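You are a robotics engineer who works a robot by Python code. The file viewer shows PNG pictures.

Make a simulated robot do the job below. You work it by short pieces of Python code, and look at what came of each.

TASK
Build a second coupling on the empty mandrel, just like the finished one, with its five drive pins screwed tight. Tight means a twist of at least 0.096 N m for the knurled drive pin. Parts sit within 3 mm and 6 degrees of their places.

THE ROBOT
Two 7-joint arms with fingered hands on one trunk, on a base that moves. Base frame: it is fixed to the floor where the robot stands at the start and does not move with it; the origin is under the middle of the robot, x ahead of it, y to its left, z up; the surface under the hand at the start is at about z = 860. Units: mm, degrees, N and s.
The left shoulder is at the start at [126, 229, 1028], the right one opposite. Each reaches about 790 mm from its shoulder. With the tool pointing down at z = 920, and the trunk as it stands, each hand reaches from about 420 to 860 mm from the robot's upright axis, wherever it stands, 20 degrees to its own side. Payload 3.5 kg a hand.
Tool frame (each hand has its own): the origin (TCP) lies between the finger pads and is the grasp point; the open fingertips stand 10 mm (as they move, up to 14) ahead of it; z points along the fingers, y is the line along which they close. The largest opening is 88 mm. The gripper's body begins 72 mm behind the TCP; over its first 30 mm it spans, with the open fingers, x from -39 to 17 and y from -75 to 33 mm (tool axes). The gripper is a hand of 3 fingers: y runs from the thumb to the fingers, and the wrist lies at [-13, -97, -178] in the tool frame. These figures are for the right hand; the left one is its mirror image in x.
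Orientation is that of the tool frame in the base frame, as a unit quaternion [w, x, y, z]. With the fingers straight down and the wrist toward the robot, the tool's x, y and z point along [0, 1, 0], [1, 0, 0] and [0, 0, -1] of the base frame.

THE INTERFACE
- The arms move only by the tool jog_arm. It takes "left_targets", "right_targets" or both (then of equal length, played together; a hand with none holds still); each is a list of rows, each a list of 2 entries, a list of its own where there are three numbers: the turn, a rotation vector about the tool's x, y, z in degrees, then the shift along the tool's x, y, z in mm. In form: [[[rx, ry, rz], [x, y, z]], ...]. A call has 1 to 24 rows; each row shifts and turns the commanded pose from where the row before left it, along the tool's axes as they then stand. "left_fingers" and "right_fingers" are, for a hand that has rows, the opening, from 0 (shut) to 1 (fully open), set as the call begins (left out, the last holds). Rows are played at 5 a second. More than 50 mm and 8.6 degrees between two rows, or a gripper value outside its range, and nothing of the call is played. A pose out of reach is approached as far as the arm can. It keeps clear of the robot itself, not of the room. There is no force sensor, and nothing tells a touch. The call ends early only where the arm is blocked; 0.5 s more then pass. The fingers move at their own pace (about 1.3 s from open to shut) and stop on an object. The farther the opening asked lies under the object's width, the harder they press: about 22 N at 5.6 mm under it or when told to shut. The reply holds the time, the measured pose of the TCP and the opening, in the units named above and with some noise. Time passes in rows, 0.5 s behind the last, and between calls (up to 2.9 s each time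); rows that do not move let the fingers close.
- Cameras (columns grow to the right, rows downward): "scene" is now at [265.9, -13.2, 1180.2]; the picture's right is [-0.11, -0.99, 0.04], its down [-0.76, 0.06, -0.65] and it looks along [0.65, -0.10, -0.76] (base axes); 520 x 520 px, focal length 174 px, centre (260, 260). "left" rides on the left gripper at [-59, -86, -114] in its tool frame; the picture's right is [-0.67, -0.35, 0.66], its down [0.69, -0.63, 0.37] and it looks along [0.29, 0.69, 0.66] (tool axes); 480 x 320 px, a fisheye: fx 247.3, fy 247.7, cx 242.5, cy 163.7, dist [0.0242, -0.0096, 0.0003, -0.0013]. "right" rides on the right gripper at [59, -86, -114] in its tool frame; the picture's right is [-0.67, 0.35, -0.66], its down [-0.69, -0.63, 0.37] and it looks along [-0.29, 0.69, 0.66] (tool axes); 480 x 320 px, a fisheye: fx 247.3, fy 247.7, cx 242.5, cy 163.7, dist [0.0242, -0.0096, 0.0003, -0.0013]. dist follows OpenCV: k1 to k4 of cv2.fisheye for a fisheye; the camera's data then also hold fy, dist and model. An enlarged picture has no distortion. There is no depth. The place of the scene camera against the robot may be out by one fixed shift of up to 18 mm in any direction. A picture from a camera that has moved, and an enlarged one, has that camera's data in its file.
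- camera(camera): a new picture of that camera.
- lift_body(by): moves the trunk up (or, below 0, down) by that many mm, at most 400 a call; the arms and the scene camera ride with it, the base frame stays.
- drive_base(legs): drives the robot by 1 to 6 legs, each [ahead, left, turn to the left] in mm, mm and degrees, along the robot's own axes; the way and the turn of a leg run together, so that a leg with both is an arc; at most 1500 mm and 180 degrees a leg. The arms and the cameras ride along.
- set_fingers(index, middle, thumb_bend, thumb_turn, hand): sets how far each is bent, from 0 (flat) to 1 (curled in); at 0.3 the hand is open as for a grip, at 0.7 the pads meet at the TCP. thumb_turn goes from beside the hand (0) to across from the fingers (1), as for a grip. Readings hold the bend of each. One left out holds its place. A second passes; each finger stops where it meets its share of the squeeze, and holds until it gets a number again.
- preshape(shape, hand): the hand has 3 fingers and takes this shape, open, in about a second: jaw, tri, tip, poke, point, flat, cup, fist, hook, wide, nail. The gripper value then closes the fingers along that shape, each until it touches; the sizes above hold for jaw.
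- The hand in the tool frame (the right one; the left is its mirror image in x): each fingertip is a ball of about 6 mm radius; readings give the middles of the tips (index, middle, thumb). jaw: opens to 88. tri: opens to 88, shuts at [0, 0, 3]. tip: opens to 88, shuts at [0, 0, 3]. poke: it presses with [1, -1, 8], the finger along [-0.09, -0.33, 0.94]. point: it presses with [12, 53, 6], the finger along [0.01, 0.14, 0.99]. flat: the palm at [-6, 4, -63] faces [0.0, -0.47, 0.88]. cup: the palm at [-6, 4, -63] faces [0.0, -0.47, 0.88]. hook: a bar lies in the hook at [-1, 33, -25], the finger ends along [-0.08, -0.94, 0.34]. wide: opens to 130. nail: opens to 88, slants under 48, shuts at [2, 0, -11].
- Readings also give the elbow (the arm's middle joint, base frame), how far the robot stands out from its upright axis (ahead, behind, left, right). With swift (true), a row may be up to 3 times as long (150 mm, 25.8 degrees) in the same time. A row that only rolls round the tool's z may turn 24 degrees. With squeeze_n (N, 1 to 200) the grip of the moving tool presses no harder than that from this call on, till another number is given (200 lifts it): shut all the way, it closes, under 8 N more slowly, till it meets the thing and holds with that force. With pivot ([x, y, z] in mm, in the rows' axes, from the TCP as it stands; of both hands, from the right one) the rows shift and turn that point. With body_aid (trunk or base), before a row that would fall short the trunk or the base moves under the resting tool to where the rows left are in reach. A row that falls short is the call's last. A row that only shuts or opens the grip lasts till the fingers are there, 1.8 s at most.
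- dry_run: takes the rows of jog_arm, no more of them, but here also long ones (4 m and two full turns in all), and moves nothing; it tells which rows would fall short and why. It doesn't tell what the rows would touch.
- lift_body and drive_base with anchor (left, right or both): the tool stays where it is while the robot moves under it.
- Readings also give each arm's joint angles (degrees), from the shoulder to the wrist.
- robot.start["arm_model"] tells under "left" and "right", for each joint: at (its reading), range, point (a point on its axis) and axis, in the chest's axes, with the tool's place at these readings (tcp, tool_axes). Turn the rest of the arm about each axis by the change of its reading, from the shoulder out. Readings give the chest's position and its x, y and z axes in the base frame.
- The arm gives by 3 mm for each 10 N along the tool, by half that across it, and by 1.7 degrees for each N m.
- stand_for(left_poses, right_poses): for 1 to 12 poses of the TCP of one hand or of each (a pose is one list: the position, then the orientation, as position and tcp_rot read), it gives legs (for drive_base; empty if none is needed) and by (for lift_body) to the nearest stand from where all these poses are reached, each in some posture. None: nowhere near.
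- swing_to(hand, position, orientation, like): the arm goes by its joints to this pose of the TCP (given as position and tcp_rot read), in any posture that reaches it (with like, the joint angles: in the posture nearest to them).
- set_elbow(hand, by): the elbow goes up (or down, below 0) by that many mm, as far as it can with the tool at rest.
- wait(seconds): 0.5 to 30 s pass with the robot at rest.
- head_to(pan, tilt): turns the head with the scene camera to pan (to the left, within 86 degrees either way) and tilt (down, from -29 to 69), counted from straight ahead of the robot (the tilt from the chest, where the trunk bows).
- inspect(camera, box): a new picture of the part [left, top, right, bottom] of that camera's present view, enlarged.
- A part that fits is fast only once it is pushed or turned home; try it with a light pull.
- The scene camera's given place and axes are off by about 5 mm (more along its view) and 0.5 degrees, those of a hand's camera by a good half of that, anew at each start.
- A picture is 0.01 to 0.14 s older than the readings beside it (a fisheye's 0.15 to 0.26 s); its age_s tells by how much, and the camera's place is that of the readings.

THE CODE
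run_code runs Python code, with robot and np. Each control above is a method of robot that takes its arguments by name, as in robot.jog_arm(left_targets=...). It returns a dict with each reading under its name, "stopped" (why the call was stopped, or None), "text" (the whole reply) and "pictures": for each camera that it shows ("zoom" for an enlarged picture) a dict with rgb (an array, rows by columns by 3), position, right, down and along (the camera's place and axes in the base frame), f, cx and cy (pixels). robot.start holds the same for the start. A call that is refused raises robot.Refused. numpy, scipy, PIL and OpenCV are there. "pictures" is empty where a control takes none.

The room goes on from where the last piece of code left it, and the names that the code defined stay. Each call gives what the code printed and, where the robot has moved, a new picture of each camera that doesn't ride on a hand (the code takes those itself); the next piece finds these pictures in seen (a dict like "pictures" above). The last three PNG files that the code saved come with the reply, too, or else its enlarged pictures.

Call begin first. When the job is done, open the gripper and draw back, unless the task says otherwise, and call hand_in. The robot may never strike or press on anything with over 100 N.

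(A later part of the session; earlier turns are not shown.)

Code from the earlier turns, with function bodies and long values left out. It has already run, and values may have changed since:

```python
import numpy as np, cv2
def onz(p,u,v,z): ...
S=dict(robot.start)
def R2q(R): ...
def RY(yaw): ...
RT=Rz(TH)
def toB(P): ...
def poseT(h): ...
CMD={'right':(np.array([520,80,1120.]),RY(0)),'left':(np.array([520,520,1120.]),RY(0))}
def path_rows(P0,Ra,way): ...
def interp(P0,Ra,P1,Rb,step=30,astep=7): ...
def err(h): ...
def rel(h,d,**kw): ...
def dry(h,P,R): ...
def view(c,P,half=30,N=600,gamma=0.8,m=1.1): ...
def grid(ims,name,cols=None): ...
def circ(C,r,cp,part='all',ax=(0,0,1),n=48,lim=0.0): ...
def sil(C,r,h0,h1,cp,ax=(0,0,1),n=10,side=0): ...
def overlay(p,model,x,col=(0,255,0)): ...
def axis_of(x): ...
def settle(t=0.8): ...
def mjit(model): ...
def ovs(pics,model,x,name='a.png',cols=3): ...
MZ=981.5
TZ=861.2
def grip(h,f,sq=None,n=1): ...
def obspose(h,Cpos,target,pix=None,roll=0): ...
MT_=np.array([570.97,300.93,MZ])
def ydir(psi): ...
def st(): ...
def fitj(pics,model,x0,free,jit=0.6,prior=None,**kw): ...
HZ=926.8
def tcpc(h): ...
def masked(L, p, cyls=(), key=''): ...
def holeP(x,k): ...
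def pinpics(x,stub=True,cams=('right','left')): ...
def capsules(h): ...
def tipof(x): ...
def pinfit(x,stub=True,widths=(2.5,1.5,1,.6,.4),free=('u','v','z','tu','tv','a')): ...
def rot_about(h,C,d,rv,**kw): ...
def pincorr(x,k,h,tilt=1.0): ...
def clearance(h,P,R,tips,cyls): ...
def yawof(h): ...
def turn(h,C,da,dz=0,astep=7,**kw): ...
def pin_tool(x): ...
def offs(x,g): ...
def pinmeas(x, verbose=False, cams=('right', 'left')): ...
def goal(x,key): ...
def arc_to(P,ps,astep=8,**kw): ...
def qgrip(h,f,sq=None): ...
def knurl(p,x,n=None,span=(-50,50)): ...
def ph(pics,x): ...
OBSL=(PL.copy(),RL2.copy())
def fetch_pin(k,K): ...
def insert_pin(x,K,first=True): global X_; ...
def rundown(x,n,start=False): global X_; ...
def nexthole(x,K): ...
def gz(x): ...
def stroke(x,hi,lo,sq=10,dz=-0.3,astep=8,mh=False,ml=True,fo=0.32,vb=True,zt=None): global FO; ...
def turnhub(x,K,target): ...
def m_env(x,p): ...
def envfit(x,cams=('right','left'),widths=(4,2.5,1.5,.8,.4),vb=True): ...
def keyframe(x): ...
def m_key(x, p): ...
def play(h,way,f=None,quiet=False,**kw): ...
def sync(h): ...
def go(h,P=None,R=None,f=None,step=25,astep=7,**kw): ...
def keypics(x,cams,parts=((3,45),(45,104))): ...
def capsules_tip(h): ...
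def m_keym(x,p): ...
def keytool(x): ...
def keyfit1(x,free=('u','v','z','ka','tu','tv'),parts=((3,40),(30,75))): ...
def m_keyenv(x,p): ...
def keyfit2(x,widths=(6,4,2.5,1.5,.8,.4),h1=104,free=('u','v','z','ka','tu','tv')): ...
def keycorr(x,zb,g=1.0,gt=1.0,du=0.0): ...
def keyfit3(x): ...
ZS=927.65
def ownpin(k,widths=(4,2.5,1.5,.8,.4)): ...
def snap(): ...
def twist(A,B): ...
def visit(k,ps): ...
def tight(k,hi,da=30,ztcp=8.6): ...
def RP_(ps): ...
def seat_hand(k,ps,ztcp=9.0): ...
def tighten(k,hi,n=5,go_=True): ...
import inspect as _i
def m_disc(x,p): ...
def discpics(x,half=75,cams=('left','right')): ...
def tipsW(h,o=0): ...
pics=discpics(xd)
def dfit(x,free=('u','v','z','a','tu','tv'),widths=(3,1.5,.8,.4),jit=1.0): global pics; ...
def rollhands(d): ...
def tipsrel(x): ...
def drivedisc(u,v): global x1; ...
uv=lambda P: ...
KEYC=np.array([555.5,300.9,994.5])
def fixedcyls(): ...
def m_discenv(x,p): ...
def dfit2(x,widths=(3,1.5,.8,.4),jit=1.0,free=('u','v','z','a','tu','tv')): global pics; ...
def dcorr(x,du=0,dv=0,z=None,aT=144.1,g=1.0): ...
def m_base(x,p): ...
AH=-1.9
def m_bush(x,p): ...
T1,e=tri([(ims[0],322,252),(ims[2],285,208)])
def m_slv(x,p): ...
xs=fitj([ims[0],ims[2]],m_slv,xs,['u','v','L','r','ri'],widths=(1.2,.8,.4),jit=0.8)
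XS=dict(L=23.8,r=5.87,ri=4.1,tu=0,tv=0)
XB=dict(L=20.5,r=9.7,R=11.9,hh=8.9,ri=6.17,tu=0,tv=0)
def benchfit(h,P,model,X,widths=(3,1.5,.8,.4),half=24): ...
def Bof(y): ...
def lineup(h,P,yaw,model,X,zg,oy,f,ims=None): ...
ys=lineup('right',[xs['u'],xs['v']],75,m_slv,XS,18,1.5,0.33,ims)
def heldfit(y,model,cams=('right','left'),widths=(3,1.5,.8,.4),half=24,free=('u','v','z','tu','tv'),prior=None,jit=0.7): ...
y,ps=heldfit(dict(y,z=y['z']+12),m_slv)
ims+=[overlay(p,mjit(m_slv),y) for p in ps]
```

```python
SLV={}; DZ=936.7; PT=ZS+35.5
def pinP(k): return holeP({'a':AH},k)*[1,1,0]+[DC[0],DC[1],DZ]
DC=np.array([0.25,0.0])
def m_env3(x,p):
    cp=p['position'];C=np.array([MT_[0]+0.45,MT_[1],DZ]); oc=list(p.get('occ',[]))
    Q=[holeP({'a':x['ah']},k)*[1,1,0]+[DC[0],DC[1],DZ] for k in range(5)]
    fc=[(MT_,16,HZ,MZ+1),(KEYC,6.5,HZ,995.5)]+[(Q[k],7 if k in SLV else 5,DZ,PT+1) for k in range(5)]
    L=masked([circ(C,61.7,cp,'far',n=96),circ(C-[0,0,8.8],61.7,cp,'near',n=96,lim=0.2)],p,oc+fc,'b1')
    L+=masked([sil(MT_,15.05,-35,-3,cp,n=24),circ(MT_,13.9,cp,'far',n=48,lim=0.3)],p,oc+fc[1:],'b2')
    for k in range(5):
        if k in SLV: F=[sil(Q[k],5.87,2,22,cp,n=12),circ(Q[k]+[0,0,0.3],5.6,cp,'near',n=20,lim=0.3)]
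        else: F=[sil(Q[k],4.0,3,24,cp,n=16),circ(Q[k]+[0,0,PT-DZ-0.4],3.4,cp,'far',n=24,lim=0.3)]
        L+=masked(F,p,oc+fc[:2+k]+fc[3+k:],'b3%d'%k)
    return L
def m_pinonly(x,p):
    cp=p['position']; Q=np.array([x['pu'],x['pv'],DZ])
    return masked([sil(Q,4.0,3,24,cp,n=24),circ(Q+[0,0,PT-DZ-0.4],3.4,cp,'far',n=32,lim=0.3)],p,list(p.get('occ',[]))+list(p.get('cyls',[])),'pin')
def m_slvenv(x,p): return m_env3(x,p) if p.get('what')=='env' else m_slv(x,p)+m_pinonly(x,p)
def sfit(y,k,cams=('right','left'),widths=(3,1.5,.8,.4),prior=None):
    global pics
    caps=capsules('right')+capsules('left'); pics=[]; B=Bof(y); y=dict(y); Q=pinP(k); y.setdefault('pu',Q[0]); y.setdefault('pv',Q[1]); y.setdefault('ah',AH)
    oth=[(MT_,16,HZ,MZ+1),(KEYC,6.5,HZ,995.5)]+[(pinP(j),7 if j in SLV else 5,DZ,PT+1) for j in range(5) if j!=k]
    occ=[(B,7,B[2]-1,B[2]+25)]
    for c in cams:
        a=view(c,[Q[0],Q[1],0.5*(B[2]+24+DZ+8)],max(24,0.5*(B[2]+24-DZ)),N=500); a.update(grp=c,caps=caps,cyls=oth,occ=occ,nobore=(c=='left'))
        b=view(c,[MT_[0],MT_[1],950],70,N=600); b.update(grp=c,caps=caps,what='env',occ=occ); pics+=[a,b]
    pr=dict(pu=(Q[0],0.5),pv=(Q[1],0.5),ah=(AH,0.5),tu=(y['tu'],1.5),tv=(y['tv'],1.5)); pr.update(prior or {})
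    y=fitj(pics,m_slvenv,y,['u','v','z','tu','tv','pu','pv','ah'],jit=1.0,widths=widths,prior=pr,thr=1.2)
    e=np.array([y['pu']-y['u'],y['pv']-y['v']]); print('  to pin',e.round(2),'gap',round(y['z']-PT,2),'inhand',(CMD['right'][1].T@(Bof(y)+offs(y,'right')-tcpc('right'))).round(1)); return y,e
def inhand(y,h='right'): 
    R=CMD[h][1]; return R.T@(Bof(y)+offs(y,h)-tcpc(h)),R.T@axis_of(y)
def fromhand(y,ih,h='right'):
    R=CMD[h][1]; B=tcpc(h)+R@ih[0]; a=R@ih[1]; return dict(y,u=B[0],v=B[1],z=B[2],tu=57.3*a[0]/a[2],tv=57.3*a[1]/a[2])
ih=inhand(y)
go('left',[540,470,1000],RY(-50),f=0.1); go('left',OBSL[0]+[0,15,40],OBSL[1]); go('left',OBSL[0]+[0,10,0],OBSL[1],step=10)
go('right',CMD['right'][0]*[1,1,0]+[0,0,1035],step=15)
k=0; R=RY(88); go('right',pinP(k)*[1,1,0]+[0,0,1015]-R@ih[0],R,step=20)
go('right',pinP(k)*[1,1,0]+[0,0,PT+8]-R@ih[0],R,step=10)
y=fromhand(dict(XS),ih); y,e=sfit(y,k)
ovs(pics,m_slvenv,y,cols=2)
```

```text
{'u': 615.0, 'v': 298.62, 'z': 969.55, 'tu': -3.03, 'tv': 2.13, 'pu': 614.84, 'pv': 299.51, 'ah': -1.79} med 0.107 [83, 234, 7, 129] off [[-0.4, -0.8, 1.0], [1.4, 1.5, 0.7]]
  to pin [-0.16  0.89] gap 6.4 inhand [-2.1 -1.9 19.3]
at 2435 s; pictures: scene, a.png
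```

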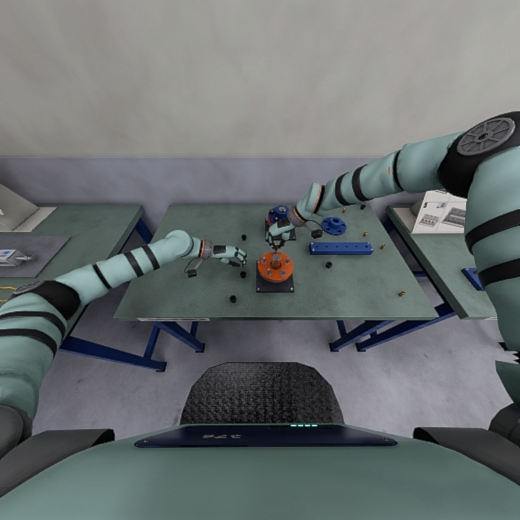

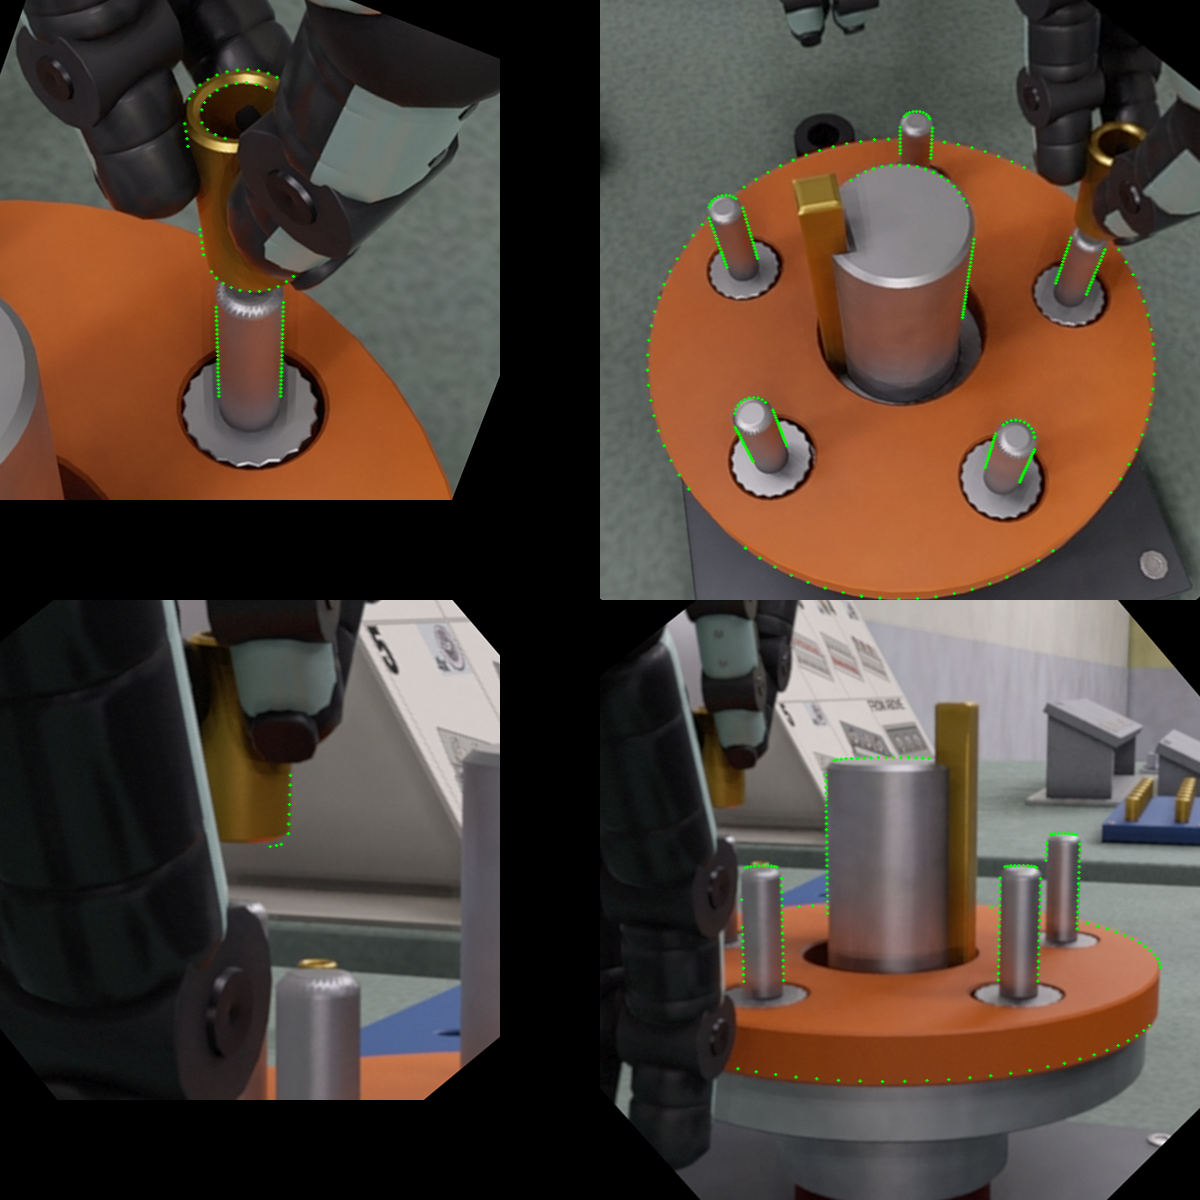

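```python
def obsfor(k,az,dist=255,z=1005):
    Q=pinP(k)*[1,1,0]+[0,0,962]; P,R,a=obspose('left',Q*[1,1,0]+dist*ydir(az)+[0,0,z],Q); return P,R
for k_,az in((0,105),(1,110),(2,120),(3,150),(4,165),(4,70)):
    P,R=obsfor(k_,az); print(k_,az,P.round(),np.linalg.norm((P-MT_)[:2]).round(),dry('left',P,R)[:60].replace('\n',' '))
P,R=obsfor(0,105); go('left',P,R,step=10)
y,e=sfit(y,0,widths=(2,1.5,.8,.4))
ovs(pics,m_slvenv,y,cols=2)
```

```text
0 105 [637. 427. 960.] 143.0 every row is in reach left fingertips at the last pose, as n
1 110 [597. 471. 960.] 172.0 every row is in reach left fingertips at the last pose, as n
2 120 [525. 457. 960.] 163.0 every row is in reach left fingertips at the last pose, as n
3 150 [460. 382. 960.] 137.0 every row is in reach left fingertips at the last pose, as n
4 165 [484. 342. 960.] 96.0 every row is in reach left fingertips at the last pose, as n
4 70 [675. 351. 960.] 115.0 left hand would fall short: row 3 (row 3: the arm is stretch
{'u': 614.65, 'v': 298.61, 'z': 970.26, 'tu': -3.9, 'tv': 2.22, 'pu': 615.05, 'pv': 299.78, 'ah': -1.79} med 0.1 [88, 226, 85, 145] off [[-0.3, -0.8, 0.7], [0.4, 0.6, 0.7]]
  to pin [0.41 1.17] gap 7.11 inhand [-2.2 -2.3 18.9]
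at 2438 s; pictures: scene, a.png
```

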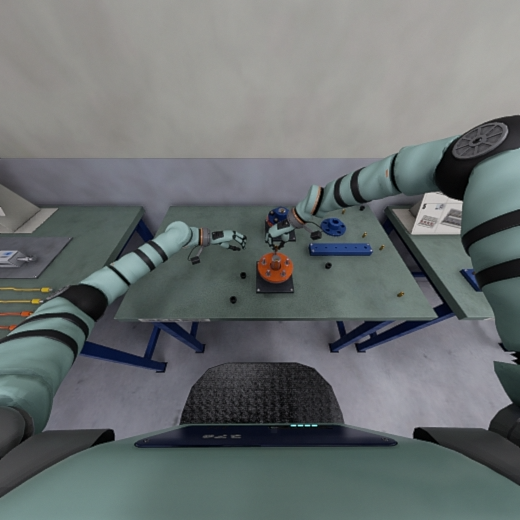

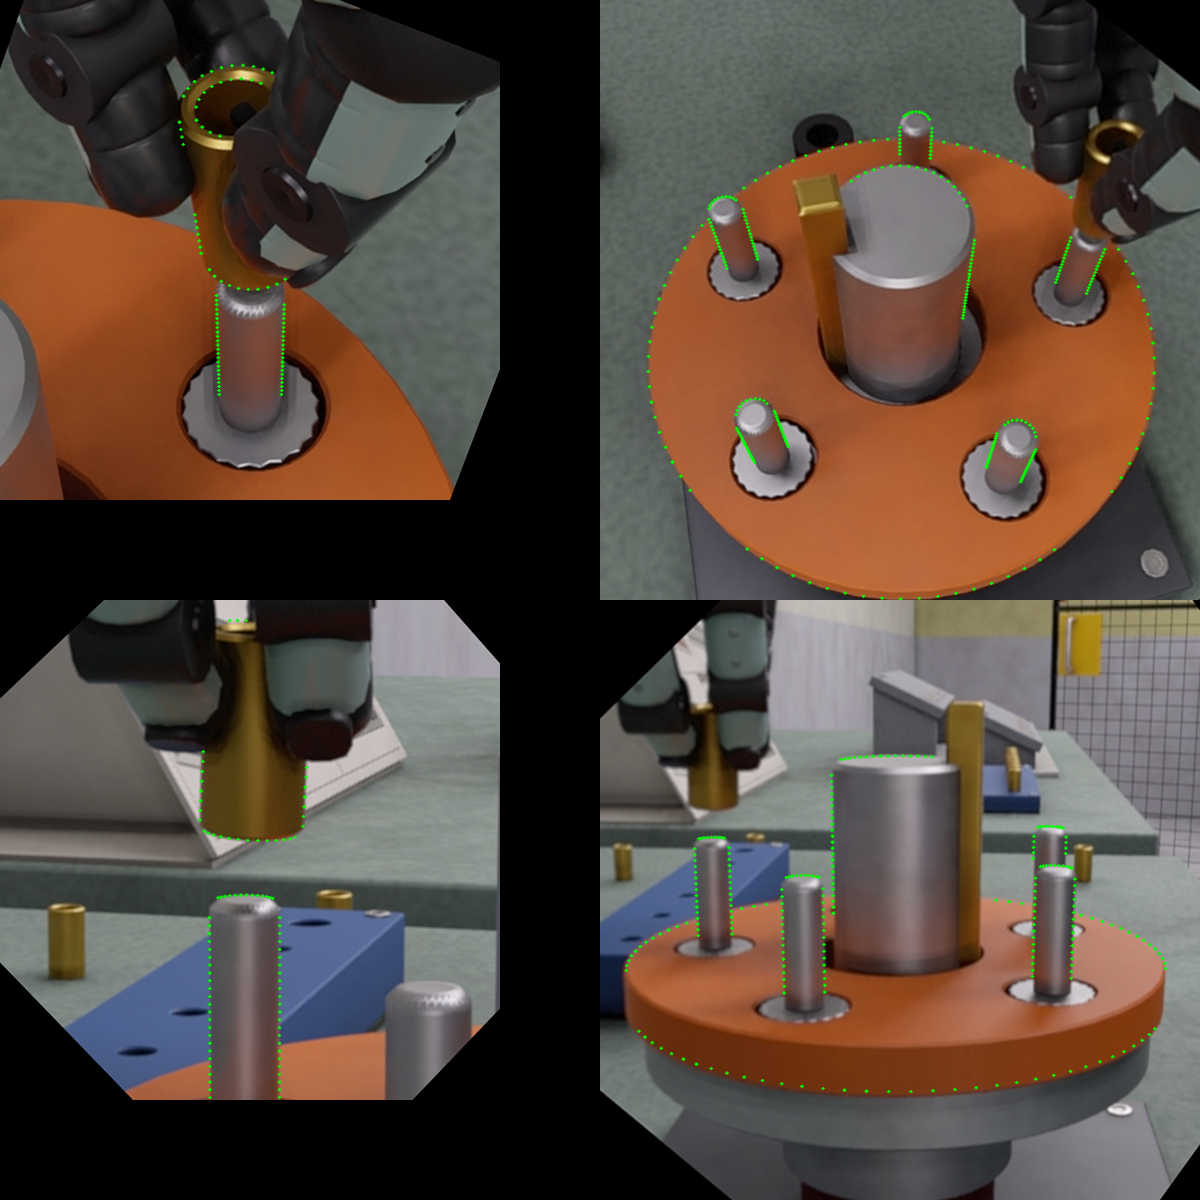

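```python
def scorr(y,e,z,g=1.0,gt=1.0,h='right'):
    B=Bof(y); d=np.r_[g*e,z-B[2]]; Bh=B+offs(y,h)-tcpc(h)+CMD[h][0]
    rot_about(h,Bh,d,[gt*y['tv'],-gt*y['tu'],0],step=2,astep=1.5,quiet=True); settle()
    return dict(y,u=B[0]+d[0],v=B[1]+d[1],z=z,tu=y['tu']*(1-gt),tv=y['tv']*(1-gt))
y=scorr(y,e,PT+3.5); y,e=sfit(y,0)
for it in range(3):
    if np.linalg.norm(e)<0.6: break
    y=scorr(y,e,PT+2.5,0.7,0.5); y,e=sfit(y,0)
ims=[overlay(p,mjit(m_slvenv),y) for p in pics[::2]]
z0=y['z']; y=scorr(y,e,PT-4,0.5,0); y,e=sfit(y,0); ims+=[overlay(p,mjit(m_slvenv),y) for p in pics[::2]]
grid(ims,'a.png',4)
```

```text
{'u': 614.55, 'v': 300.18, 'z': 966.4, 'tu': 2.56, 'tv': -0.33, 'pu': 615.1, 'pv': 299.67, 'ah': -1.79} med 0.101 [78, 230, 83, 135] off [[-0.1, -0.7, 1.1], [0.4, 0.5, 0.6]]
  to pin [ 0.54 -0.51] gap 3.25 inhand [-1.1 -2.6 19.1]
{'u': 614.22, 'v': 300.17, 'z': 965.62, 'tu': 1.98, 'tv': -1.72, 'pu': 615.08, 'pv': 299.69, 'ah': -1.79} med 0.101 [79, 219, 83, 137] off [[1.4, -0.7, 0.5], [0.5, 0.5, 0.6]]
  to pin [ 0.86 -0.48] gap 2.47 inhand [-0.9 -2.1 19.3]
{'u': 614.56, 'v': 300.08, 'z': 965.45, 'tu': 0.53, 'tv': -2.13, 'pu': 615.04, 'pv': 299.79, 'ah': -1.77} med 0.118 [69, 225, 83, 135] off [[0.6, 1.1, 0.6], [0.5, 0.5, 0.6]]
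  to pin [ 0.48 -0.29] gap 2.3 inhand [-1.3 -1.7 19.3]
{'u': 615.55, 'v': 300.21, 'z': 958.77, 'tu': -0.78, 'tv': -3.53, 'pu': 615.07, 'pv': 299.77, 'ah': -1.76} med 0.115 [50, 226, 57, 111] off [[0.1, -0.0, 1.0], [0.5, 0.6, 0.5]]
  to pin [-0.48 -0.44] gap -4.38 inhand [-0.9 -1.9 19.4]
at 2444 s; pictures: scene, a.png
```

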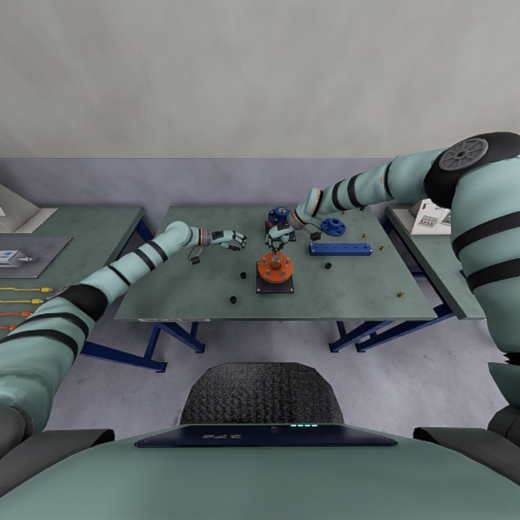

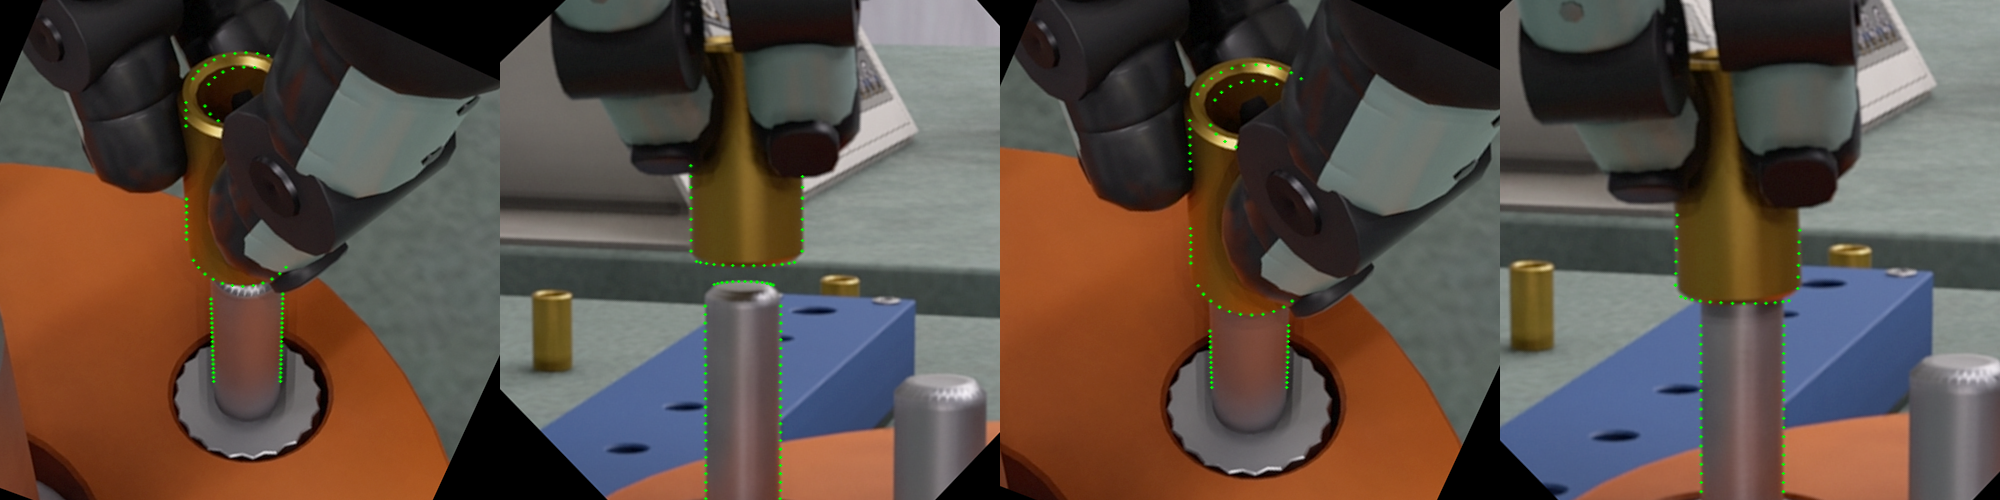

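```python
rel('right',[0,0,-11],step=2,quiet=True); settle(); y,e=sfit(dict(y,z=y['z']-11),0)
rel('right',[0,0,DZ+0.3-y['z']],step=2,quiet=True); settle(); y,e=sfit(dict(y,z=DZ+0.5),0); ims=[overlay(p,mjit(m_slvenv),y) for p in pics[::2]]
print(err('right'))
qgrip('right',0.3); settle(); go('right',CMD['right'][0]+[0,0,22],step=6)
y,e=sfit(dict(y,z=DZ+0.2,tu=0,tv=0),0); ims+=[overlay(p,mjit(m_slvenv),y) for p in pics[::2]]
grid(ims,'a.png',4)
```

```text
{'u': 615.1, 'v': 300.33, 'z': 948.49, 'tu': -0.8, 'tv': -5.29, 'pu': 615.06, 'pv': 299.75, 'ah': -1.68} med 0.131 [34, 204, 35, 104] off [[0.6, 0.7, 0.4], [0.4, 0.7, 0.5]]
  to pin [-0.04 -0.57] gap -14.66 inhand [-0.7 -1.7 19.3]
{'u': 615.31, 'v': 300.14, 'z': 937.41, 'tu': -1.66, 'tv': -2.73, 'pu': 614.91, 'pv': 299.6, 'ah': -1.55} med 0.142 [43, 196, 32, 95] off [[-0.3, 0.3, 1.1], [0.4, 1.5, 0.7]]
  to pin [-0.4  -0.55] gap -25.74 inhand [-1.3 -1.  18.9]
(array([-0.35, -0.33,  1.74]), array([ 0.47,  0.08, -0.4 ]))
{'u': 615.2, 'v': 299.91, 'z': 936.06, 'tu': -0.27, 'tv': 0.35, 'pu': 615.06, 'pv': 299.74, 'ah': -1.54} med 0.13 [62, 214, 68, 111] off [[1.0, 0.6, 0.8], [0.5, 1.0, 0.6]]
  to pin [-0.13 -0.17] gap -27.09 inhand [-0.9 -1.4 40.5]
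at 2453 s; pictures: scene, a.png
```

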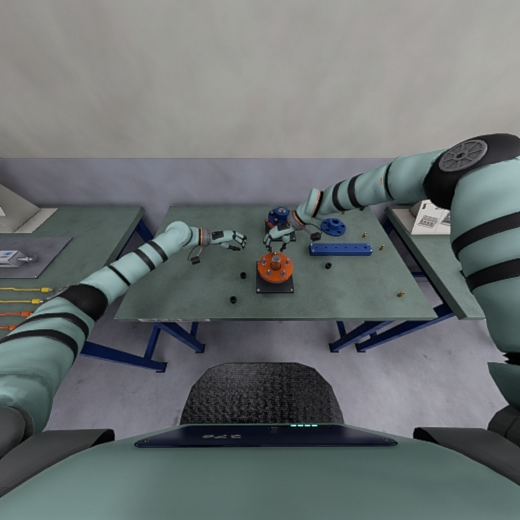

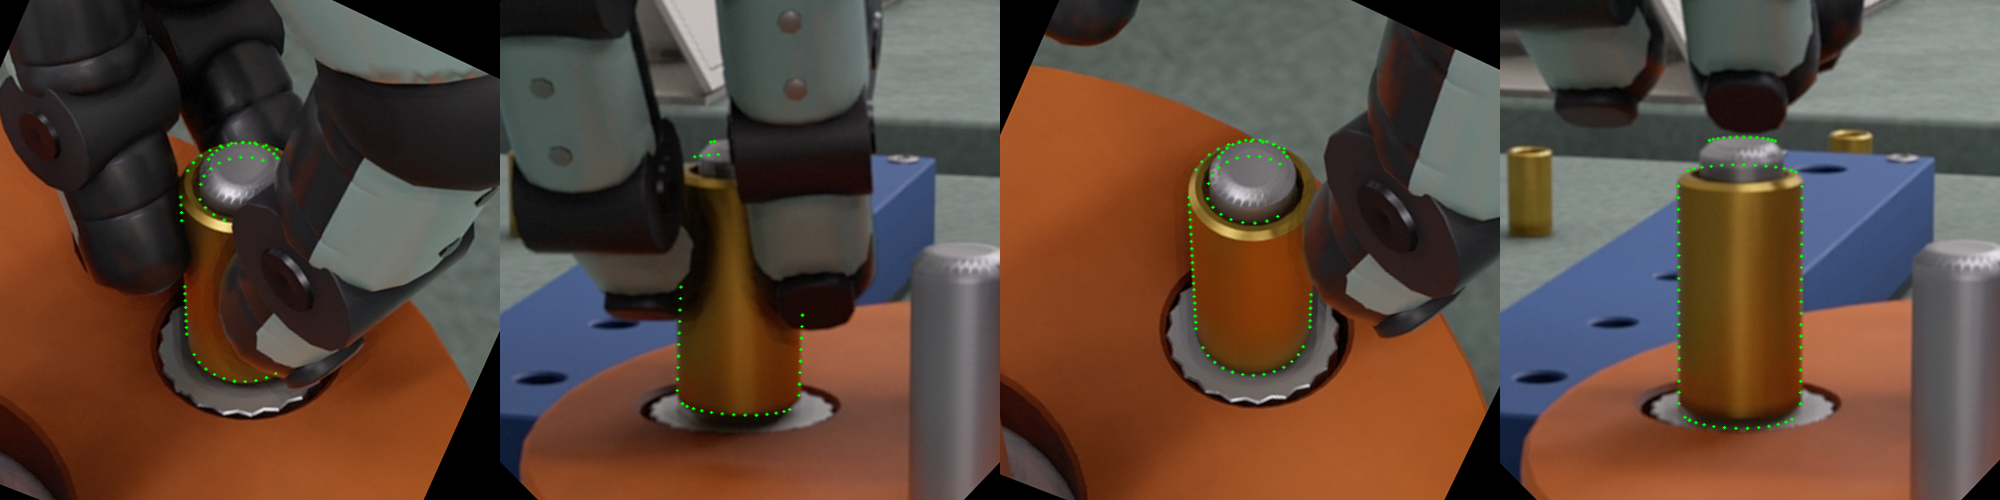

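```python
SLV[0]=1
go('right',CMD['right'][0]*[1,1,0]+[0,0,1040],step=12); go('right',[560,100,1040],RY(20))
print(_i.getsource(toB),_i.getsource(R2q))
def pose7(P,R): return [float(a) for a in toB(np.array(P,float))]+[float(a) for a in R2q(RT@R)]
ims=[view('scene',[P[0],P[1],872],45,N=300) for P in[(490,-143),(700,-168),(765,-110),(945,-80),(618,80),(980,-178),(770,428),(572,422)]]
grid([p['rgb'] for p in ims],'a.png',4)
for P,yw in(((490,-143),-10),((700,-168),-20),((765,-110),-15),((945,-80),-10),((980,-178),-20),((830,8),0)):
    print(P,dry('right',[P[0],P[1],880],RY(yw))[:330].replace('\n',' '))
print(S['trunk travel left (down, up)'],S['chest position'],S['stands out'])
```

```text
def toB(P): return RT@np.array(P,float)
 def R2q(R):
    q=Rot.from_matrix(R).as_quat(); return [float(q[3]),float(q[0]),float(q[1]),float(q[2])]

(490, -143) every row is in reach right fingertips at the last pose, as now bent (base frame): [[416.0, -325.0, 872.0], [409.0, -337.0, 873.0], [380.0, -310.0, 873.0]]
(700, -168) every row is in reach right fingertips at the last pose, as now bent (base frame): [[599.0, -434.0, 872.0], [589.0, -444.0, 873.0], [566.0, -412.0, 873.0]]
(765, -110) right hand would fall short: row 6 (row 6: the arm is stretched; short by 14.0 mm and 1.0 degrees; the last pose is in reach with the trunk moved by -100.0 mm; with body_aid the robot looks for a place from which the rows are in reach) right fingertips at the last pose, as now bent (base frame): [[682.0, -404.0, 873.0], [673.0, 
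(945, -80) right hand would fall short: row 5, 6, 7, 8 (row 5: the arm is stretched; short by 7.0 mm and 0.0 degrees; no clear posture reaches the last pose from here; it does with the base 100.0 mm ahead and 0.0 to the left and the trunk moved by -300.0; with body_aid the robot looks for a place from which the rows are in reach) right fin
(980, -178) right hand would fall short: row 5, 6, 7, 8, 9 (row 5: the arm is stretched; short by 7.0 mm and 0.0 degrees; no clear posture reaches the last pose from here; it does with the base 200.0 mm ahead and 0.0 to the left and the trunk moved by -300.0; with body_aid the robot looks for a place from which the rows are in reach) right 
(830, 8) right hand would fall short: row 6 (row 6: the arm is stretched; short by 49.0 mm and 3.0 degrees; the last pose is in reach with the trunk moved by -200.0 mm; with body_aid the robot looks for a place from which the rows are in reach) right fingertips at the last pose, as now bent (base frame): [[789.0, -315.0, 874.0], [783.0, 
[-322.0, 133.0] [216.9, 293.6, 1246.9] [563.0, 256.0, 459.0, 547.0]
at 2461 s; pictures: scene, a.png
```

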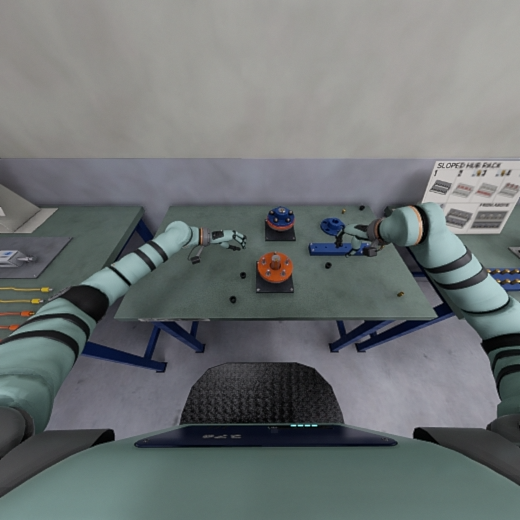

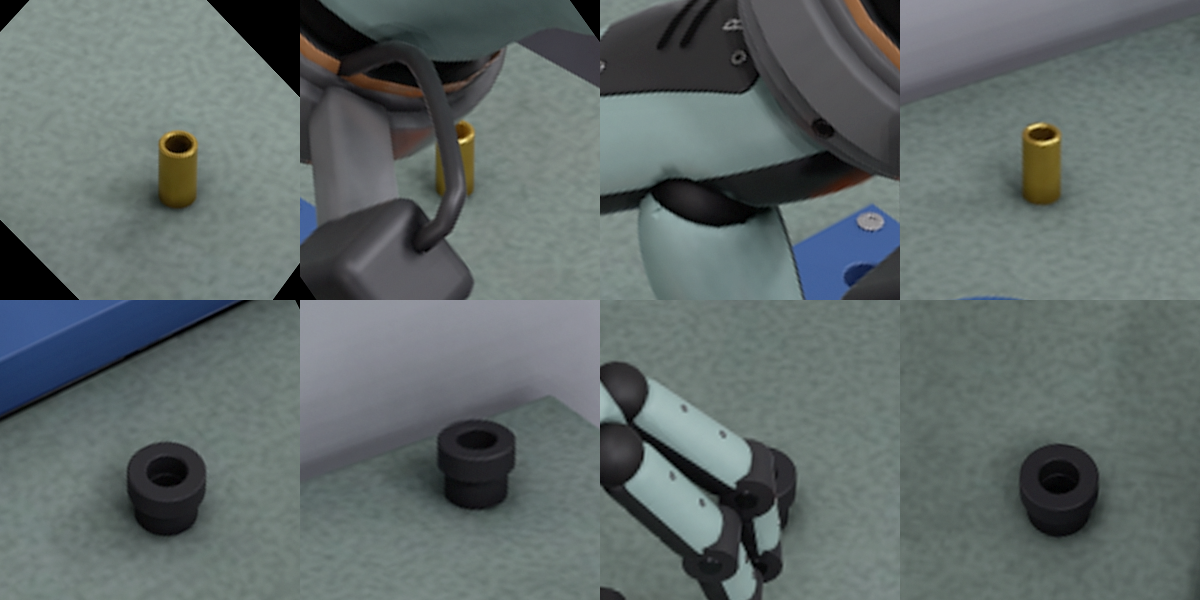

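```python
def findpart(h,P,kind,half=60):
    p=view(h,[P[0],P[1],TZ+11],half,N=500); im=p['rgb']; hsv=cv2.cvtColor(im,cv2.COLOR_RGB2HSV)
    if kind=='slv': m=(hsv[...,0]>12)&(hsv[...,0]<35)&(hsv[...,1]>120)&(hsv[...,2]>35)
    else:
        g=im.max(2); m=(g<0.58*np.median(g[g>0]))&(g>0)&(hsv[...,1]<110)
    m=cv2.morphologyEx(m.astype(np.uint8),cv2.MORPH_CLOSE,np.ones((7,7),np.uint8)); m=cv2.morphologyEx(m,cv2.MORPH_OPEN,np.ones((5,5),np.uint8))
    n,lab,stt,cen=cv2.connectedComponentsWithStats(m); sc=(500/2/half)**2; best=None
    for i in range(1,n):
        A=stt[i,4]/sc; Q=onz(p,cen[i][0],cen[i][1],TZ+(12 if kind=='slv' else 12.5)); d=np.linalg.norm(Q[:2]-np.array(P[:2]))
        if (150<A<340 if kind=='slv' else 400<A<750) and (best is None or d<best[0]): best=(d,Q,A)
    print('found',best); return (None if best is None else best[1]),p
def pick(h,P,yaw,kind,zup=TZ+120,sq=7,lift=12):
    global ims
    model,X,zg,oy,f=(m_slv,XS,18,0.5,0.33) if kind=='slv' else (m_bush,XB,ZGB,0.5,0.47)
    ims=[]; R=RY(yaw); sg=1 if h=='right' else -1
    go(h,np.array([P[0],P[1],zup])+R@[-sg*12,-8,0],R,f=f); Q,p=findpart(h,P,kind); ims.append(p['rgb'])
    if Q is None: grid(ims,'a.png',1); raise RuntimeError('not found')
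    y=lineup(h,Q,yaw,model,X,zg,oy,f,ims); tz=tcpc(h)[2]-y['z']
    grip(h,0,sq); rel(h,[0,0,lift],step=3,quiet=True); settle()
    B=tcpc(h)+R@[-sg*1.0,-1.5,tz+1]; y=dict(y,u=B[0],v=B[1],z=B[2])
    y,ps=heldfit(y,model,cams=(h,),jit=0.01,prior=dict(z=(B[2],0.7),tu=(0,2),tv=(0,2))); ims.append(overlay(ps[0],mjit(model),y))
    ih=inhand(y,h); print('inhand',ih[0].round(1),ih[1].round(3)); grid(ims,'a.png',4); return ih
ih=pick('right',(492,-150),0,'slv')
```

```text
found (np.float64(5.135402868209501), array([ 487.28, -152.03,  873.2 ]), np.float64(176.60159999999996))
bench [ 486.23 -150.16  860.79] [85] 0.059
bench [ 486.59 -150.14  860.41] [63] 0.047
 e [ 1.45 -2.02 -7.87]
bench [ 488.5  -151.48  860.92] [81] 0.046
 e [1.42 0.49 0.55]
bench [ 488.78 -150.99  860.82] [86] 0.045
 e [ 0.31  0.39 -0.35]
grip right 0 w 4.9 [[8.0, 4.3, 2.4], [-7.0, 9.8, 3.7], [0.7, -8.1, 2.1]] 
{'u': 487.81, 'v': -155.07, 'z': 870.8, 'tu': -0.23, 'tv': -0.35} med 0.08 [13] off [[0.0, 0.0, -0.0]]
inhand [-3.9  0.8 19.4] [-0.01 -0.   -1.  ]
at 2478 s; pictures: scene, a.png
```

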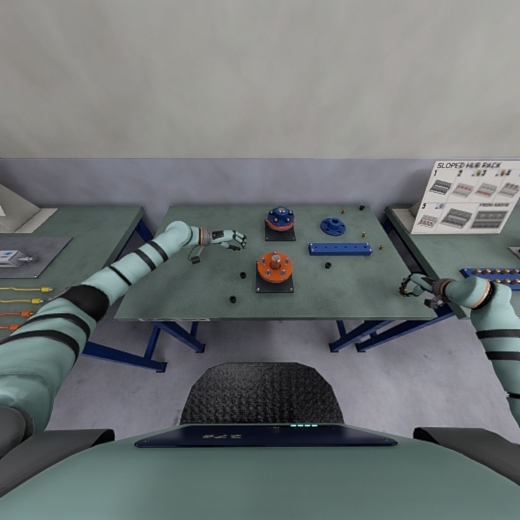

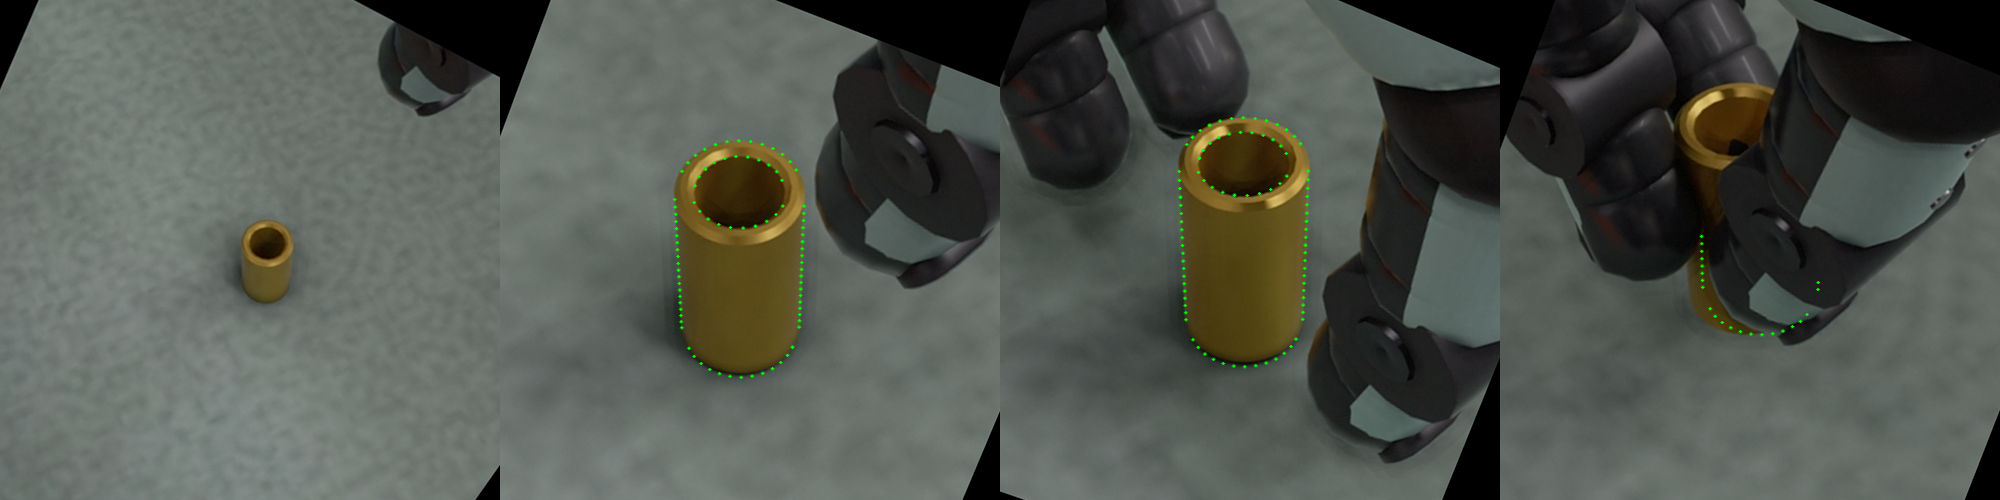

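```python
rel('right',[0,0,-10.5],step=2,quiet=True); settle(); qgrip('right',0.33); settle()
def lineup(h,P,yaw,model,X,zg,oy,f,ims=None,ox=1.0,first=True):
    R=RY(yaw); sg=1 if h=='right' else -1; off=lambda: -R@np.array([sg*ox,oy,0]); y=dict(X,u=P[0],v=P[1],z=TZ)
    if first:
        go(h,[P[0],P[1],TZ+50],R,f=f,step=12)
        y,p=benchfit(h,P,model,X)
        if ims is not None: ims.append(overlay(p,mjit(model),y))
        go(h,Bof(y)+off()+[0,0,zg+8],R,step=6)
    for it in range(5):
        y,p=benchfit(h,Bof(y),model,X,widths=(3,2,1,.5)); e=Bof(y)+off()+[0,0,zg]-tcpc(h); print(' e',e.round(2))
        if np.abs(e[:2]).max()<0.7 and abs(e[2])<1.2 or it==4: break
        rel(h,e*(1 if it==0 else 0.7),step=3,quiet=True)
    if ims is not None: ims.append(overlay(p,mjit(model),y))
    return y
ims=[]; sync('right')
y=lineup('right',[487.5,-154],0,m_slv,XS,19,0.5,0.33,ims,first=False)
grip('right',0,7); ims.append(view('right',Bof(y)+[0,0,11],24,N=500)['rgb']); grid(ims,'a.png',3)
```

```text
bench [ 488.48 -151.34  860.61] [64] 0.043
 e [-0.98 -2.46 -0.86]
bench [ 487.63 -151.5   860.19] [83] 0.055
 e [0.13 0.48 0.21]
grip right 0 w 1.5 [[7.0, 3.8, 4.2], [-8.2, 6.8, 2.4], [-0.9, -10.3, 2.8]]
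at 2486 s; pictures: scene, a.png
```

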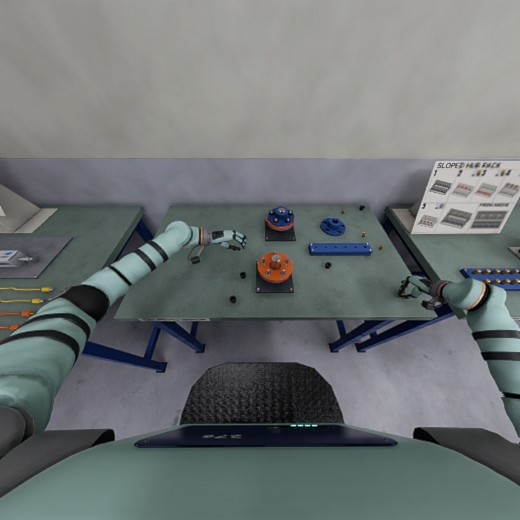

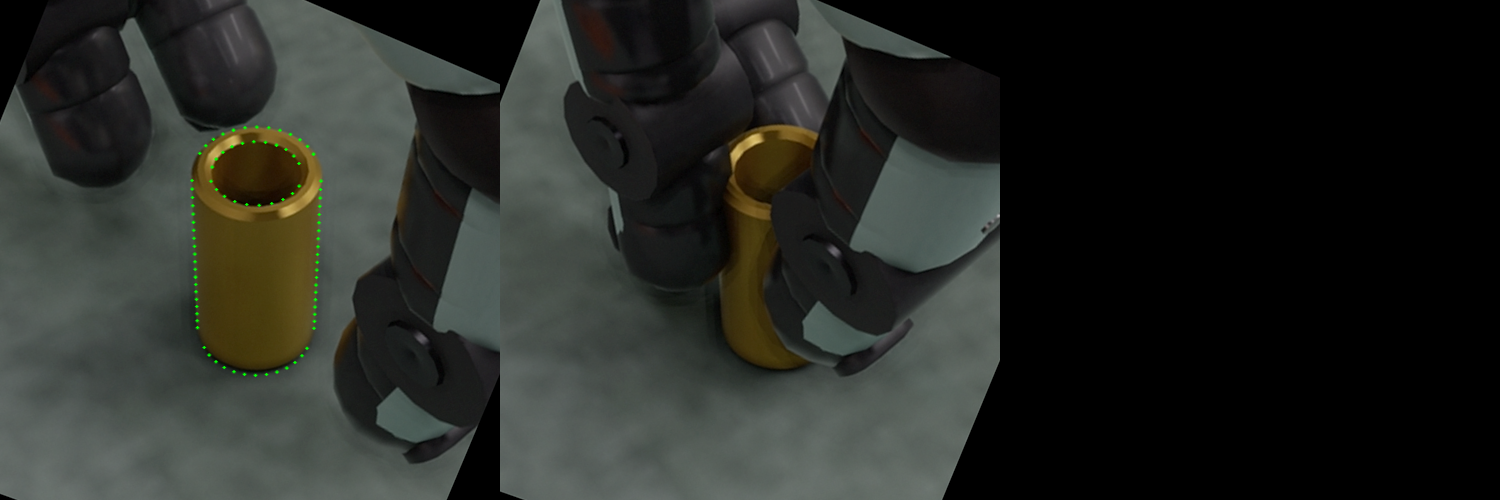

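```python
def hoverS(k,yaw,az,ih,yaw_hi=None,dist=255):
    P,R=obsfor(k,az,dist); go('left',P,R,step=15)
    go('right',CMD['right'][0]*[1,1,0]+[0,0,1035],step=15)
    R=RY(yaw if yaw_hi is None else yaw_hi); go('right',pinP(k)*[1,1,0]+[0,0,1015]-R@ih[0],R,step=20)
    R=RY(yaw); go('right',pinP(k)*[1,1,0]+[0,0,PT+8]-R@ih[0],R,step=10)
    y=fromhand(dict(XS),ih); y,e=sfit(y,k,widths=(4,3,1.5)); y,e=sfit(y,k,widths=(1.5,.8,.4)); return y,e
def startS(y,e,k):
    global ims
    y=scorr(y,e,PT+3.5,1.0,0.6); y,e=sfit(y,k)
    for it in range(4):
        if np.linalg.norm(e)<0.65: break
        y=scorr(y,e,PT+2.5,0.7,0.3); y,e=sfit(y,k)
    ims=[overlay(p,mjit(m_slvenv),y) for p in pics[::2]]
    assert np.linalg.norm(e)<0.9 and min(y['_n'][0],y['_n'][2])>35
    y=scorr(y,e,PT-4,0.5,0); y,e=sfit(y,k); ims+=[overlay(p,mjit(m_slvenv),y) for p in pics[::2]]
    grid(ims,'a.png',4); return y,e
def finishS(y,k):
    global ims
    assert y['z']<PT-2.5 and np.hypot(y['u']-y['pu'],y['v']-y['pv'])<1.2
    rel('right',[0,0,-11],step=2,quiet=True); settle(); y,e=sfit(dict(y,z=y['z']-11),k)
    assert y['z']<PT-11
    rel('right',[0,0,DZ+0.8-y['z']],step=2,quiet=True); settle()
    qgrip('right',0.3); settle(); go('right',CMD['right'][0]+[0,0,22],step=6)
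    y,e=sfit(dict(y,z=DZ+0.2,tu=0,tv=0),k); ims+=[overlay(p,mjit(m_slvenv),y) for p in pics[::2]]
    grid(ims,'a.png',4); SLV[k]=1; return y
rel('right',[0,0,12],step=3,quiet=True); settle()
ih=(np.array([-0.8,-1.5,20.0]),np.array([0,0,-1.]))
y,e=hoverS(3,-30,150,ih,yaw_hi=-18); ovs(pics,m_slvenv,y,cols=2); print(S['right_joint angles'])
```

```text
Traceback (most recent call last):
  File "code179", line 4, in hoverS
    R=RY(yaw if yaw_hi is None else yaw_hi); go('right',pinP(k)*[1,1,0]+[0,0,1015]-R@ih[0],R,step=20)
                                             ~~^^^^^^^^^^^^^^^^^^^^^^^^^^^^^^^^^^^^^^^^^^^^^^^^^^^^^^
  File "code112", line 24, in go
    sync(h); move(h,P,R,f,step,astep,quiet=True,**kw); sync(h)
             ~~~~^^^^^^^^^^^^^^^^^^^^^^^^^^^^^^^^^^^^
  File "code12", line 31, in move
    return play(h,interp(*CMD[h],P,R,step,astep),f,quiet,**kw)
  File "code112", line 15, in play
    CMD[h]=poseT(h); raise RuntimeError('move off: %s %s %s'%(r['stopped'],e,odd))
                     ^^^^^^^^^^^^^^^^^^^^^^^^^^^^^^^^^^^^^^^^^^^^^^^^^^^^^^^^^^^^^
RuntimeError: move off: None (array([ -37.99, -321.65,    0.8 ]), array([ 0.66, -0.14, 13.89])) []
at 2499 s; pictures: scene
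```

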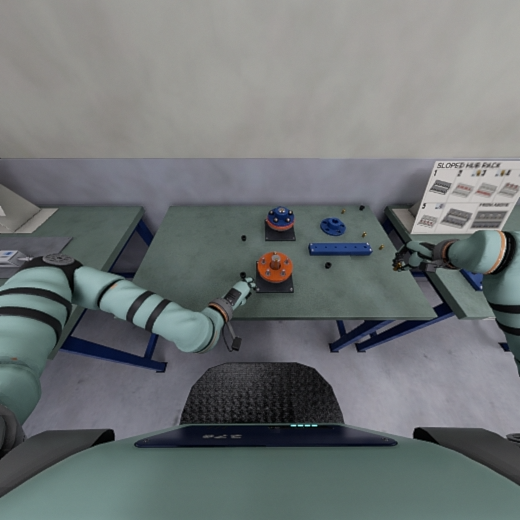

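```python
print(poseT('right'),S['right_joint angles'],S['right_elbow'],S['right_fingertips'])
R=RY(-18); print(dry('right',pinP(3)*[1,1,0]+[0,0,1035],R)[:700])
print(dry('right',[520,100,1035],RY(20))[:700])
```

```text
(array([ 498.6,  -45. , 1035.8]), array([[ 0.07,  1.  ,  0.  ],
       [ 1.  , -0.07,  0.01],
       [ 0.01,  0.  , -1.  ]])) [4.1, 55.2, 14.0, 124.9, -163.5, 105.2, 172.3] [93.5, -186.2, 1081.9] [[8.6, 5.2, 2.7], [-8.2, 6.2, 3.2], [-0.1, -10.1, 2.4]]
right hand would fall short: row 1, 2, 3, 4, 5, 6 (row 1: joint 5, 7 at its end (1 is at the shoulder); short by 52.0 mm and 2.0 degrees; another posture of the arm reaches the last pose; with body_aid the robot looks for a place from which the rows are in reach)
right fingertips at the last pose, as now bent (base frame): [[610.0, 49.0, 1032.0], [601.0, 35.0, 1032.0], [594.0, 52.0, 1033.0]]
every row is in reach
right fingertips at the last pose, as now bent (base frame): [[524.0, -103.0, 1032.0], [525.0, -119.0, 1032.0], [508.0, -110.0, 1033.0]]
at 2499 s; pictures: scene
```

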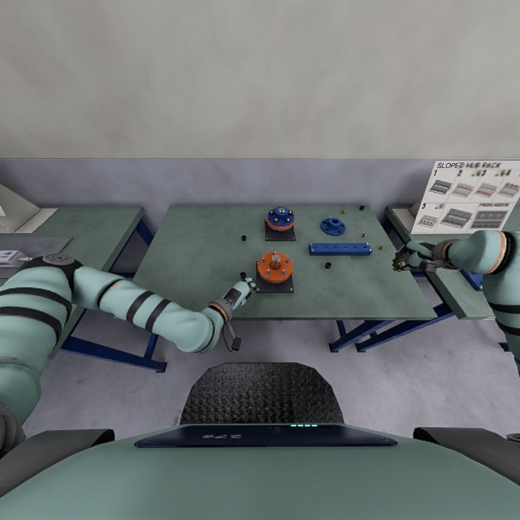

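```python
def drypath(h,way):
    w=[];P0,Ra=CMD[h]
    for P,R in way:
        w+=interp(P0,Ra,np.array(P,float),R,70,18); P0,Ra=np.array(P,float),R
    r=robot.dry_run(**{h+'_targets':path_rows(*CMD[h],w[:24])}); return len(w),r['text'].split('\n')[0][:400]
sync('right')
for k,yw in((2,55),(4,20),(4,35),(3,140)):
    Q=pinP(k)*[1,1,0]; print(k,drypath('right',[([520,60,1035],RY(35)),(Q+[0,0,1035],RY(yw)),(Q+[0,0,955],RY(yw))]))
```

```text
2 (9, 'every row is in reach')
4 (8, 'right hand would fall short: row 5, 6, 7, 8 (row 5: joint 5, 7 at its end (1 is at the shoulder); short by 17.0 mm and 1.0 degrees; another posture of the arm reaches the last pose; with body_aid the robot looks for a place from which the rows are in reach)')
4 (8, 'every row is in reach')
3 (11, 'every row is in reach')
at 2499 s; pictures: scene
```

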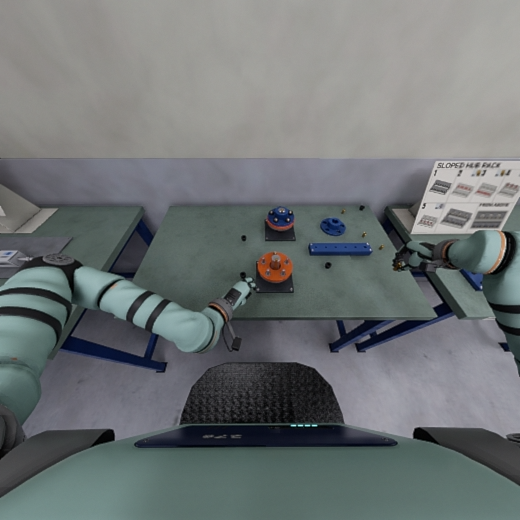

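```python
go('right',[520,60,1040],RY(45)); go('right',[530,200,1040],RY(110))
y,e=hoverS(3,140,150,ih); ovs(pics,m_slvenv,y,cols=2); print(S['right_joint angles'])
```

```text
{'u': 534.08, 'v': 276.58, 'z': 972.36, 'tu': -1.6, 'tv': -0.16, 'pu': 534.97, 'pv': 276.21, 'ah': -1.67} med 0.15 [71, 154, 75, 140] off [[0.3, 0.6, 2.2], [-0.6, 1.6, 1.0]]
  to pin [ 0.89 -0.36] gap 9.21 inhand [ 0.4 -1.8 18.5]
{'u': 534.09, 'v': 276.56, 'z': 972.57, 'tu': -0.23, 'tv': -1.76, 'pu': 534.93, 'pv': 276.2, 'ah': -1.68} med 0.115 [81, 177, 70, 106] off [[0.3, 0.6, 2.2], [0.7, 0.8, 0.4]]
  to pin [ 0.84 -0.37] gap 9.42 inhand [ 0.4 -1.8 18.4]
[63.8, 33.4, -52.1, 78.3, -115.4, 116.8, 54.6]
at 2513 s; pictures: scene, a.png
```

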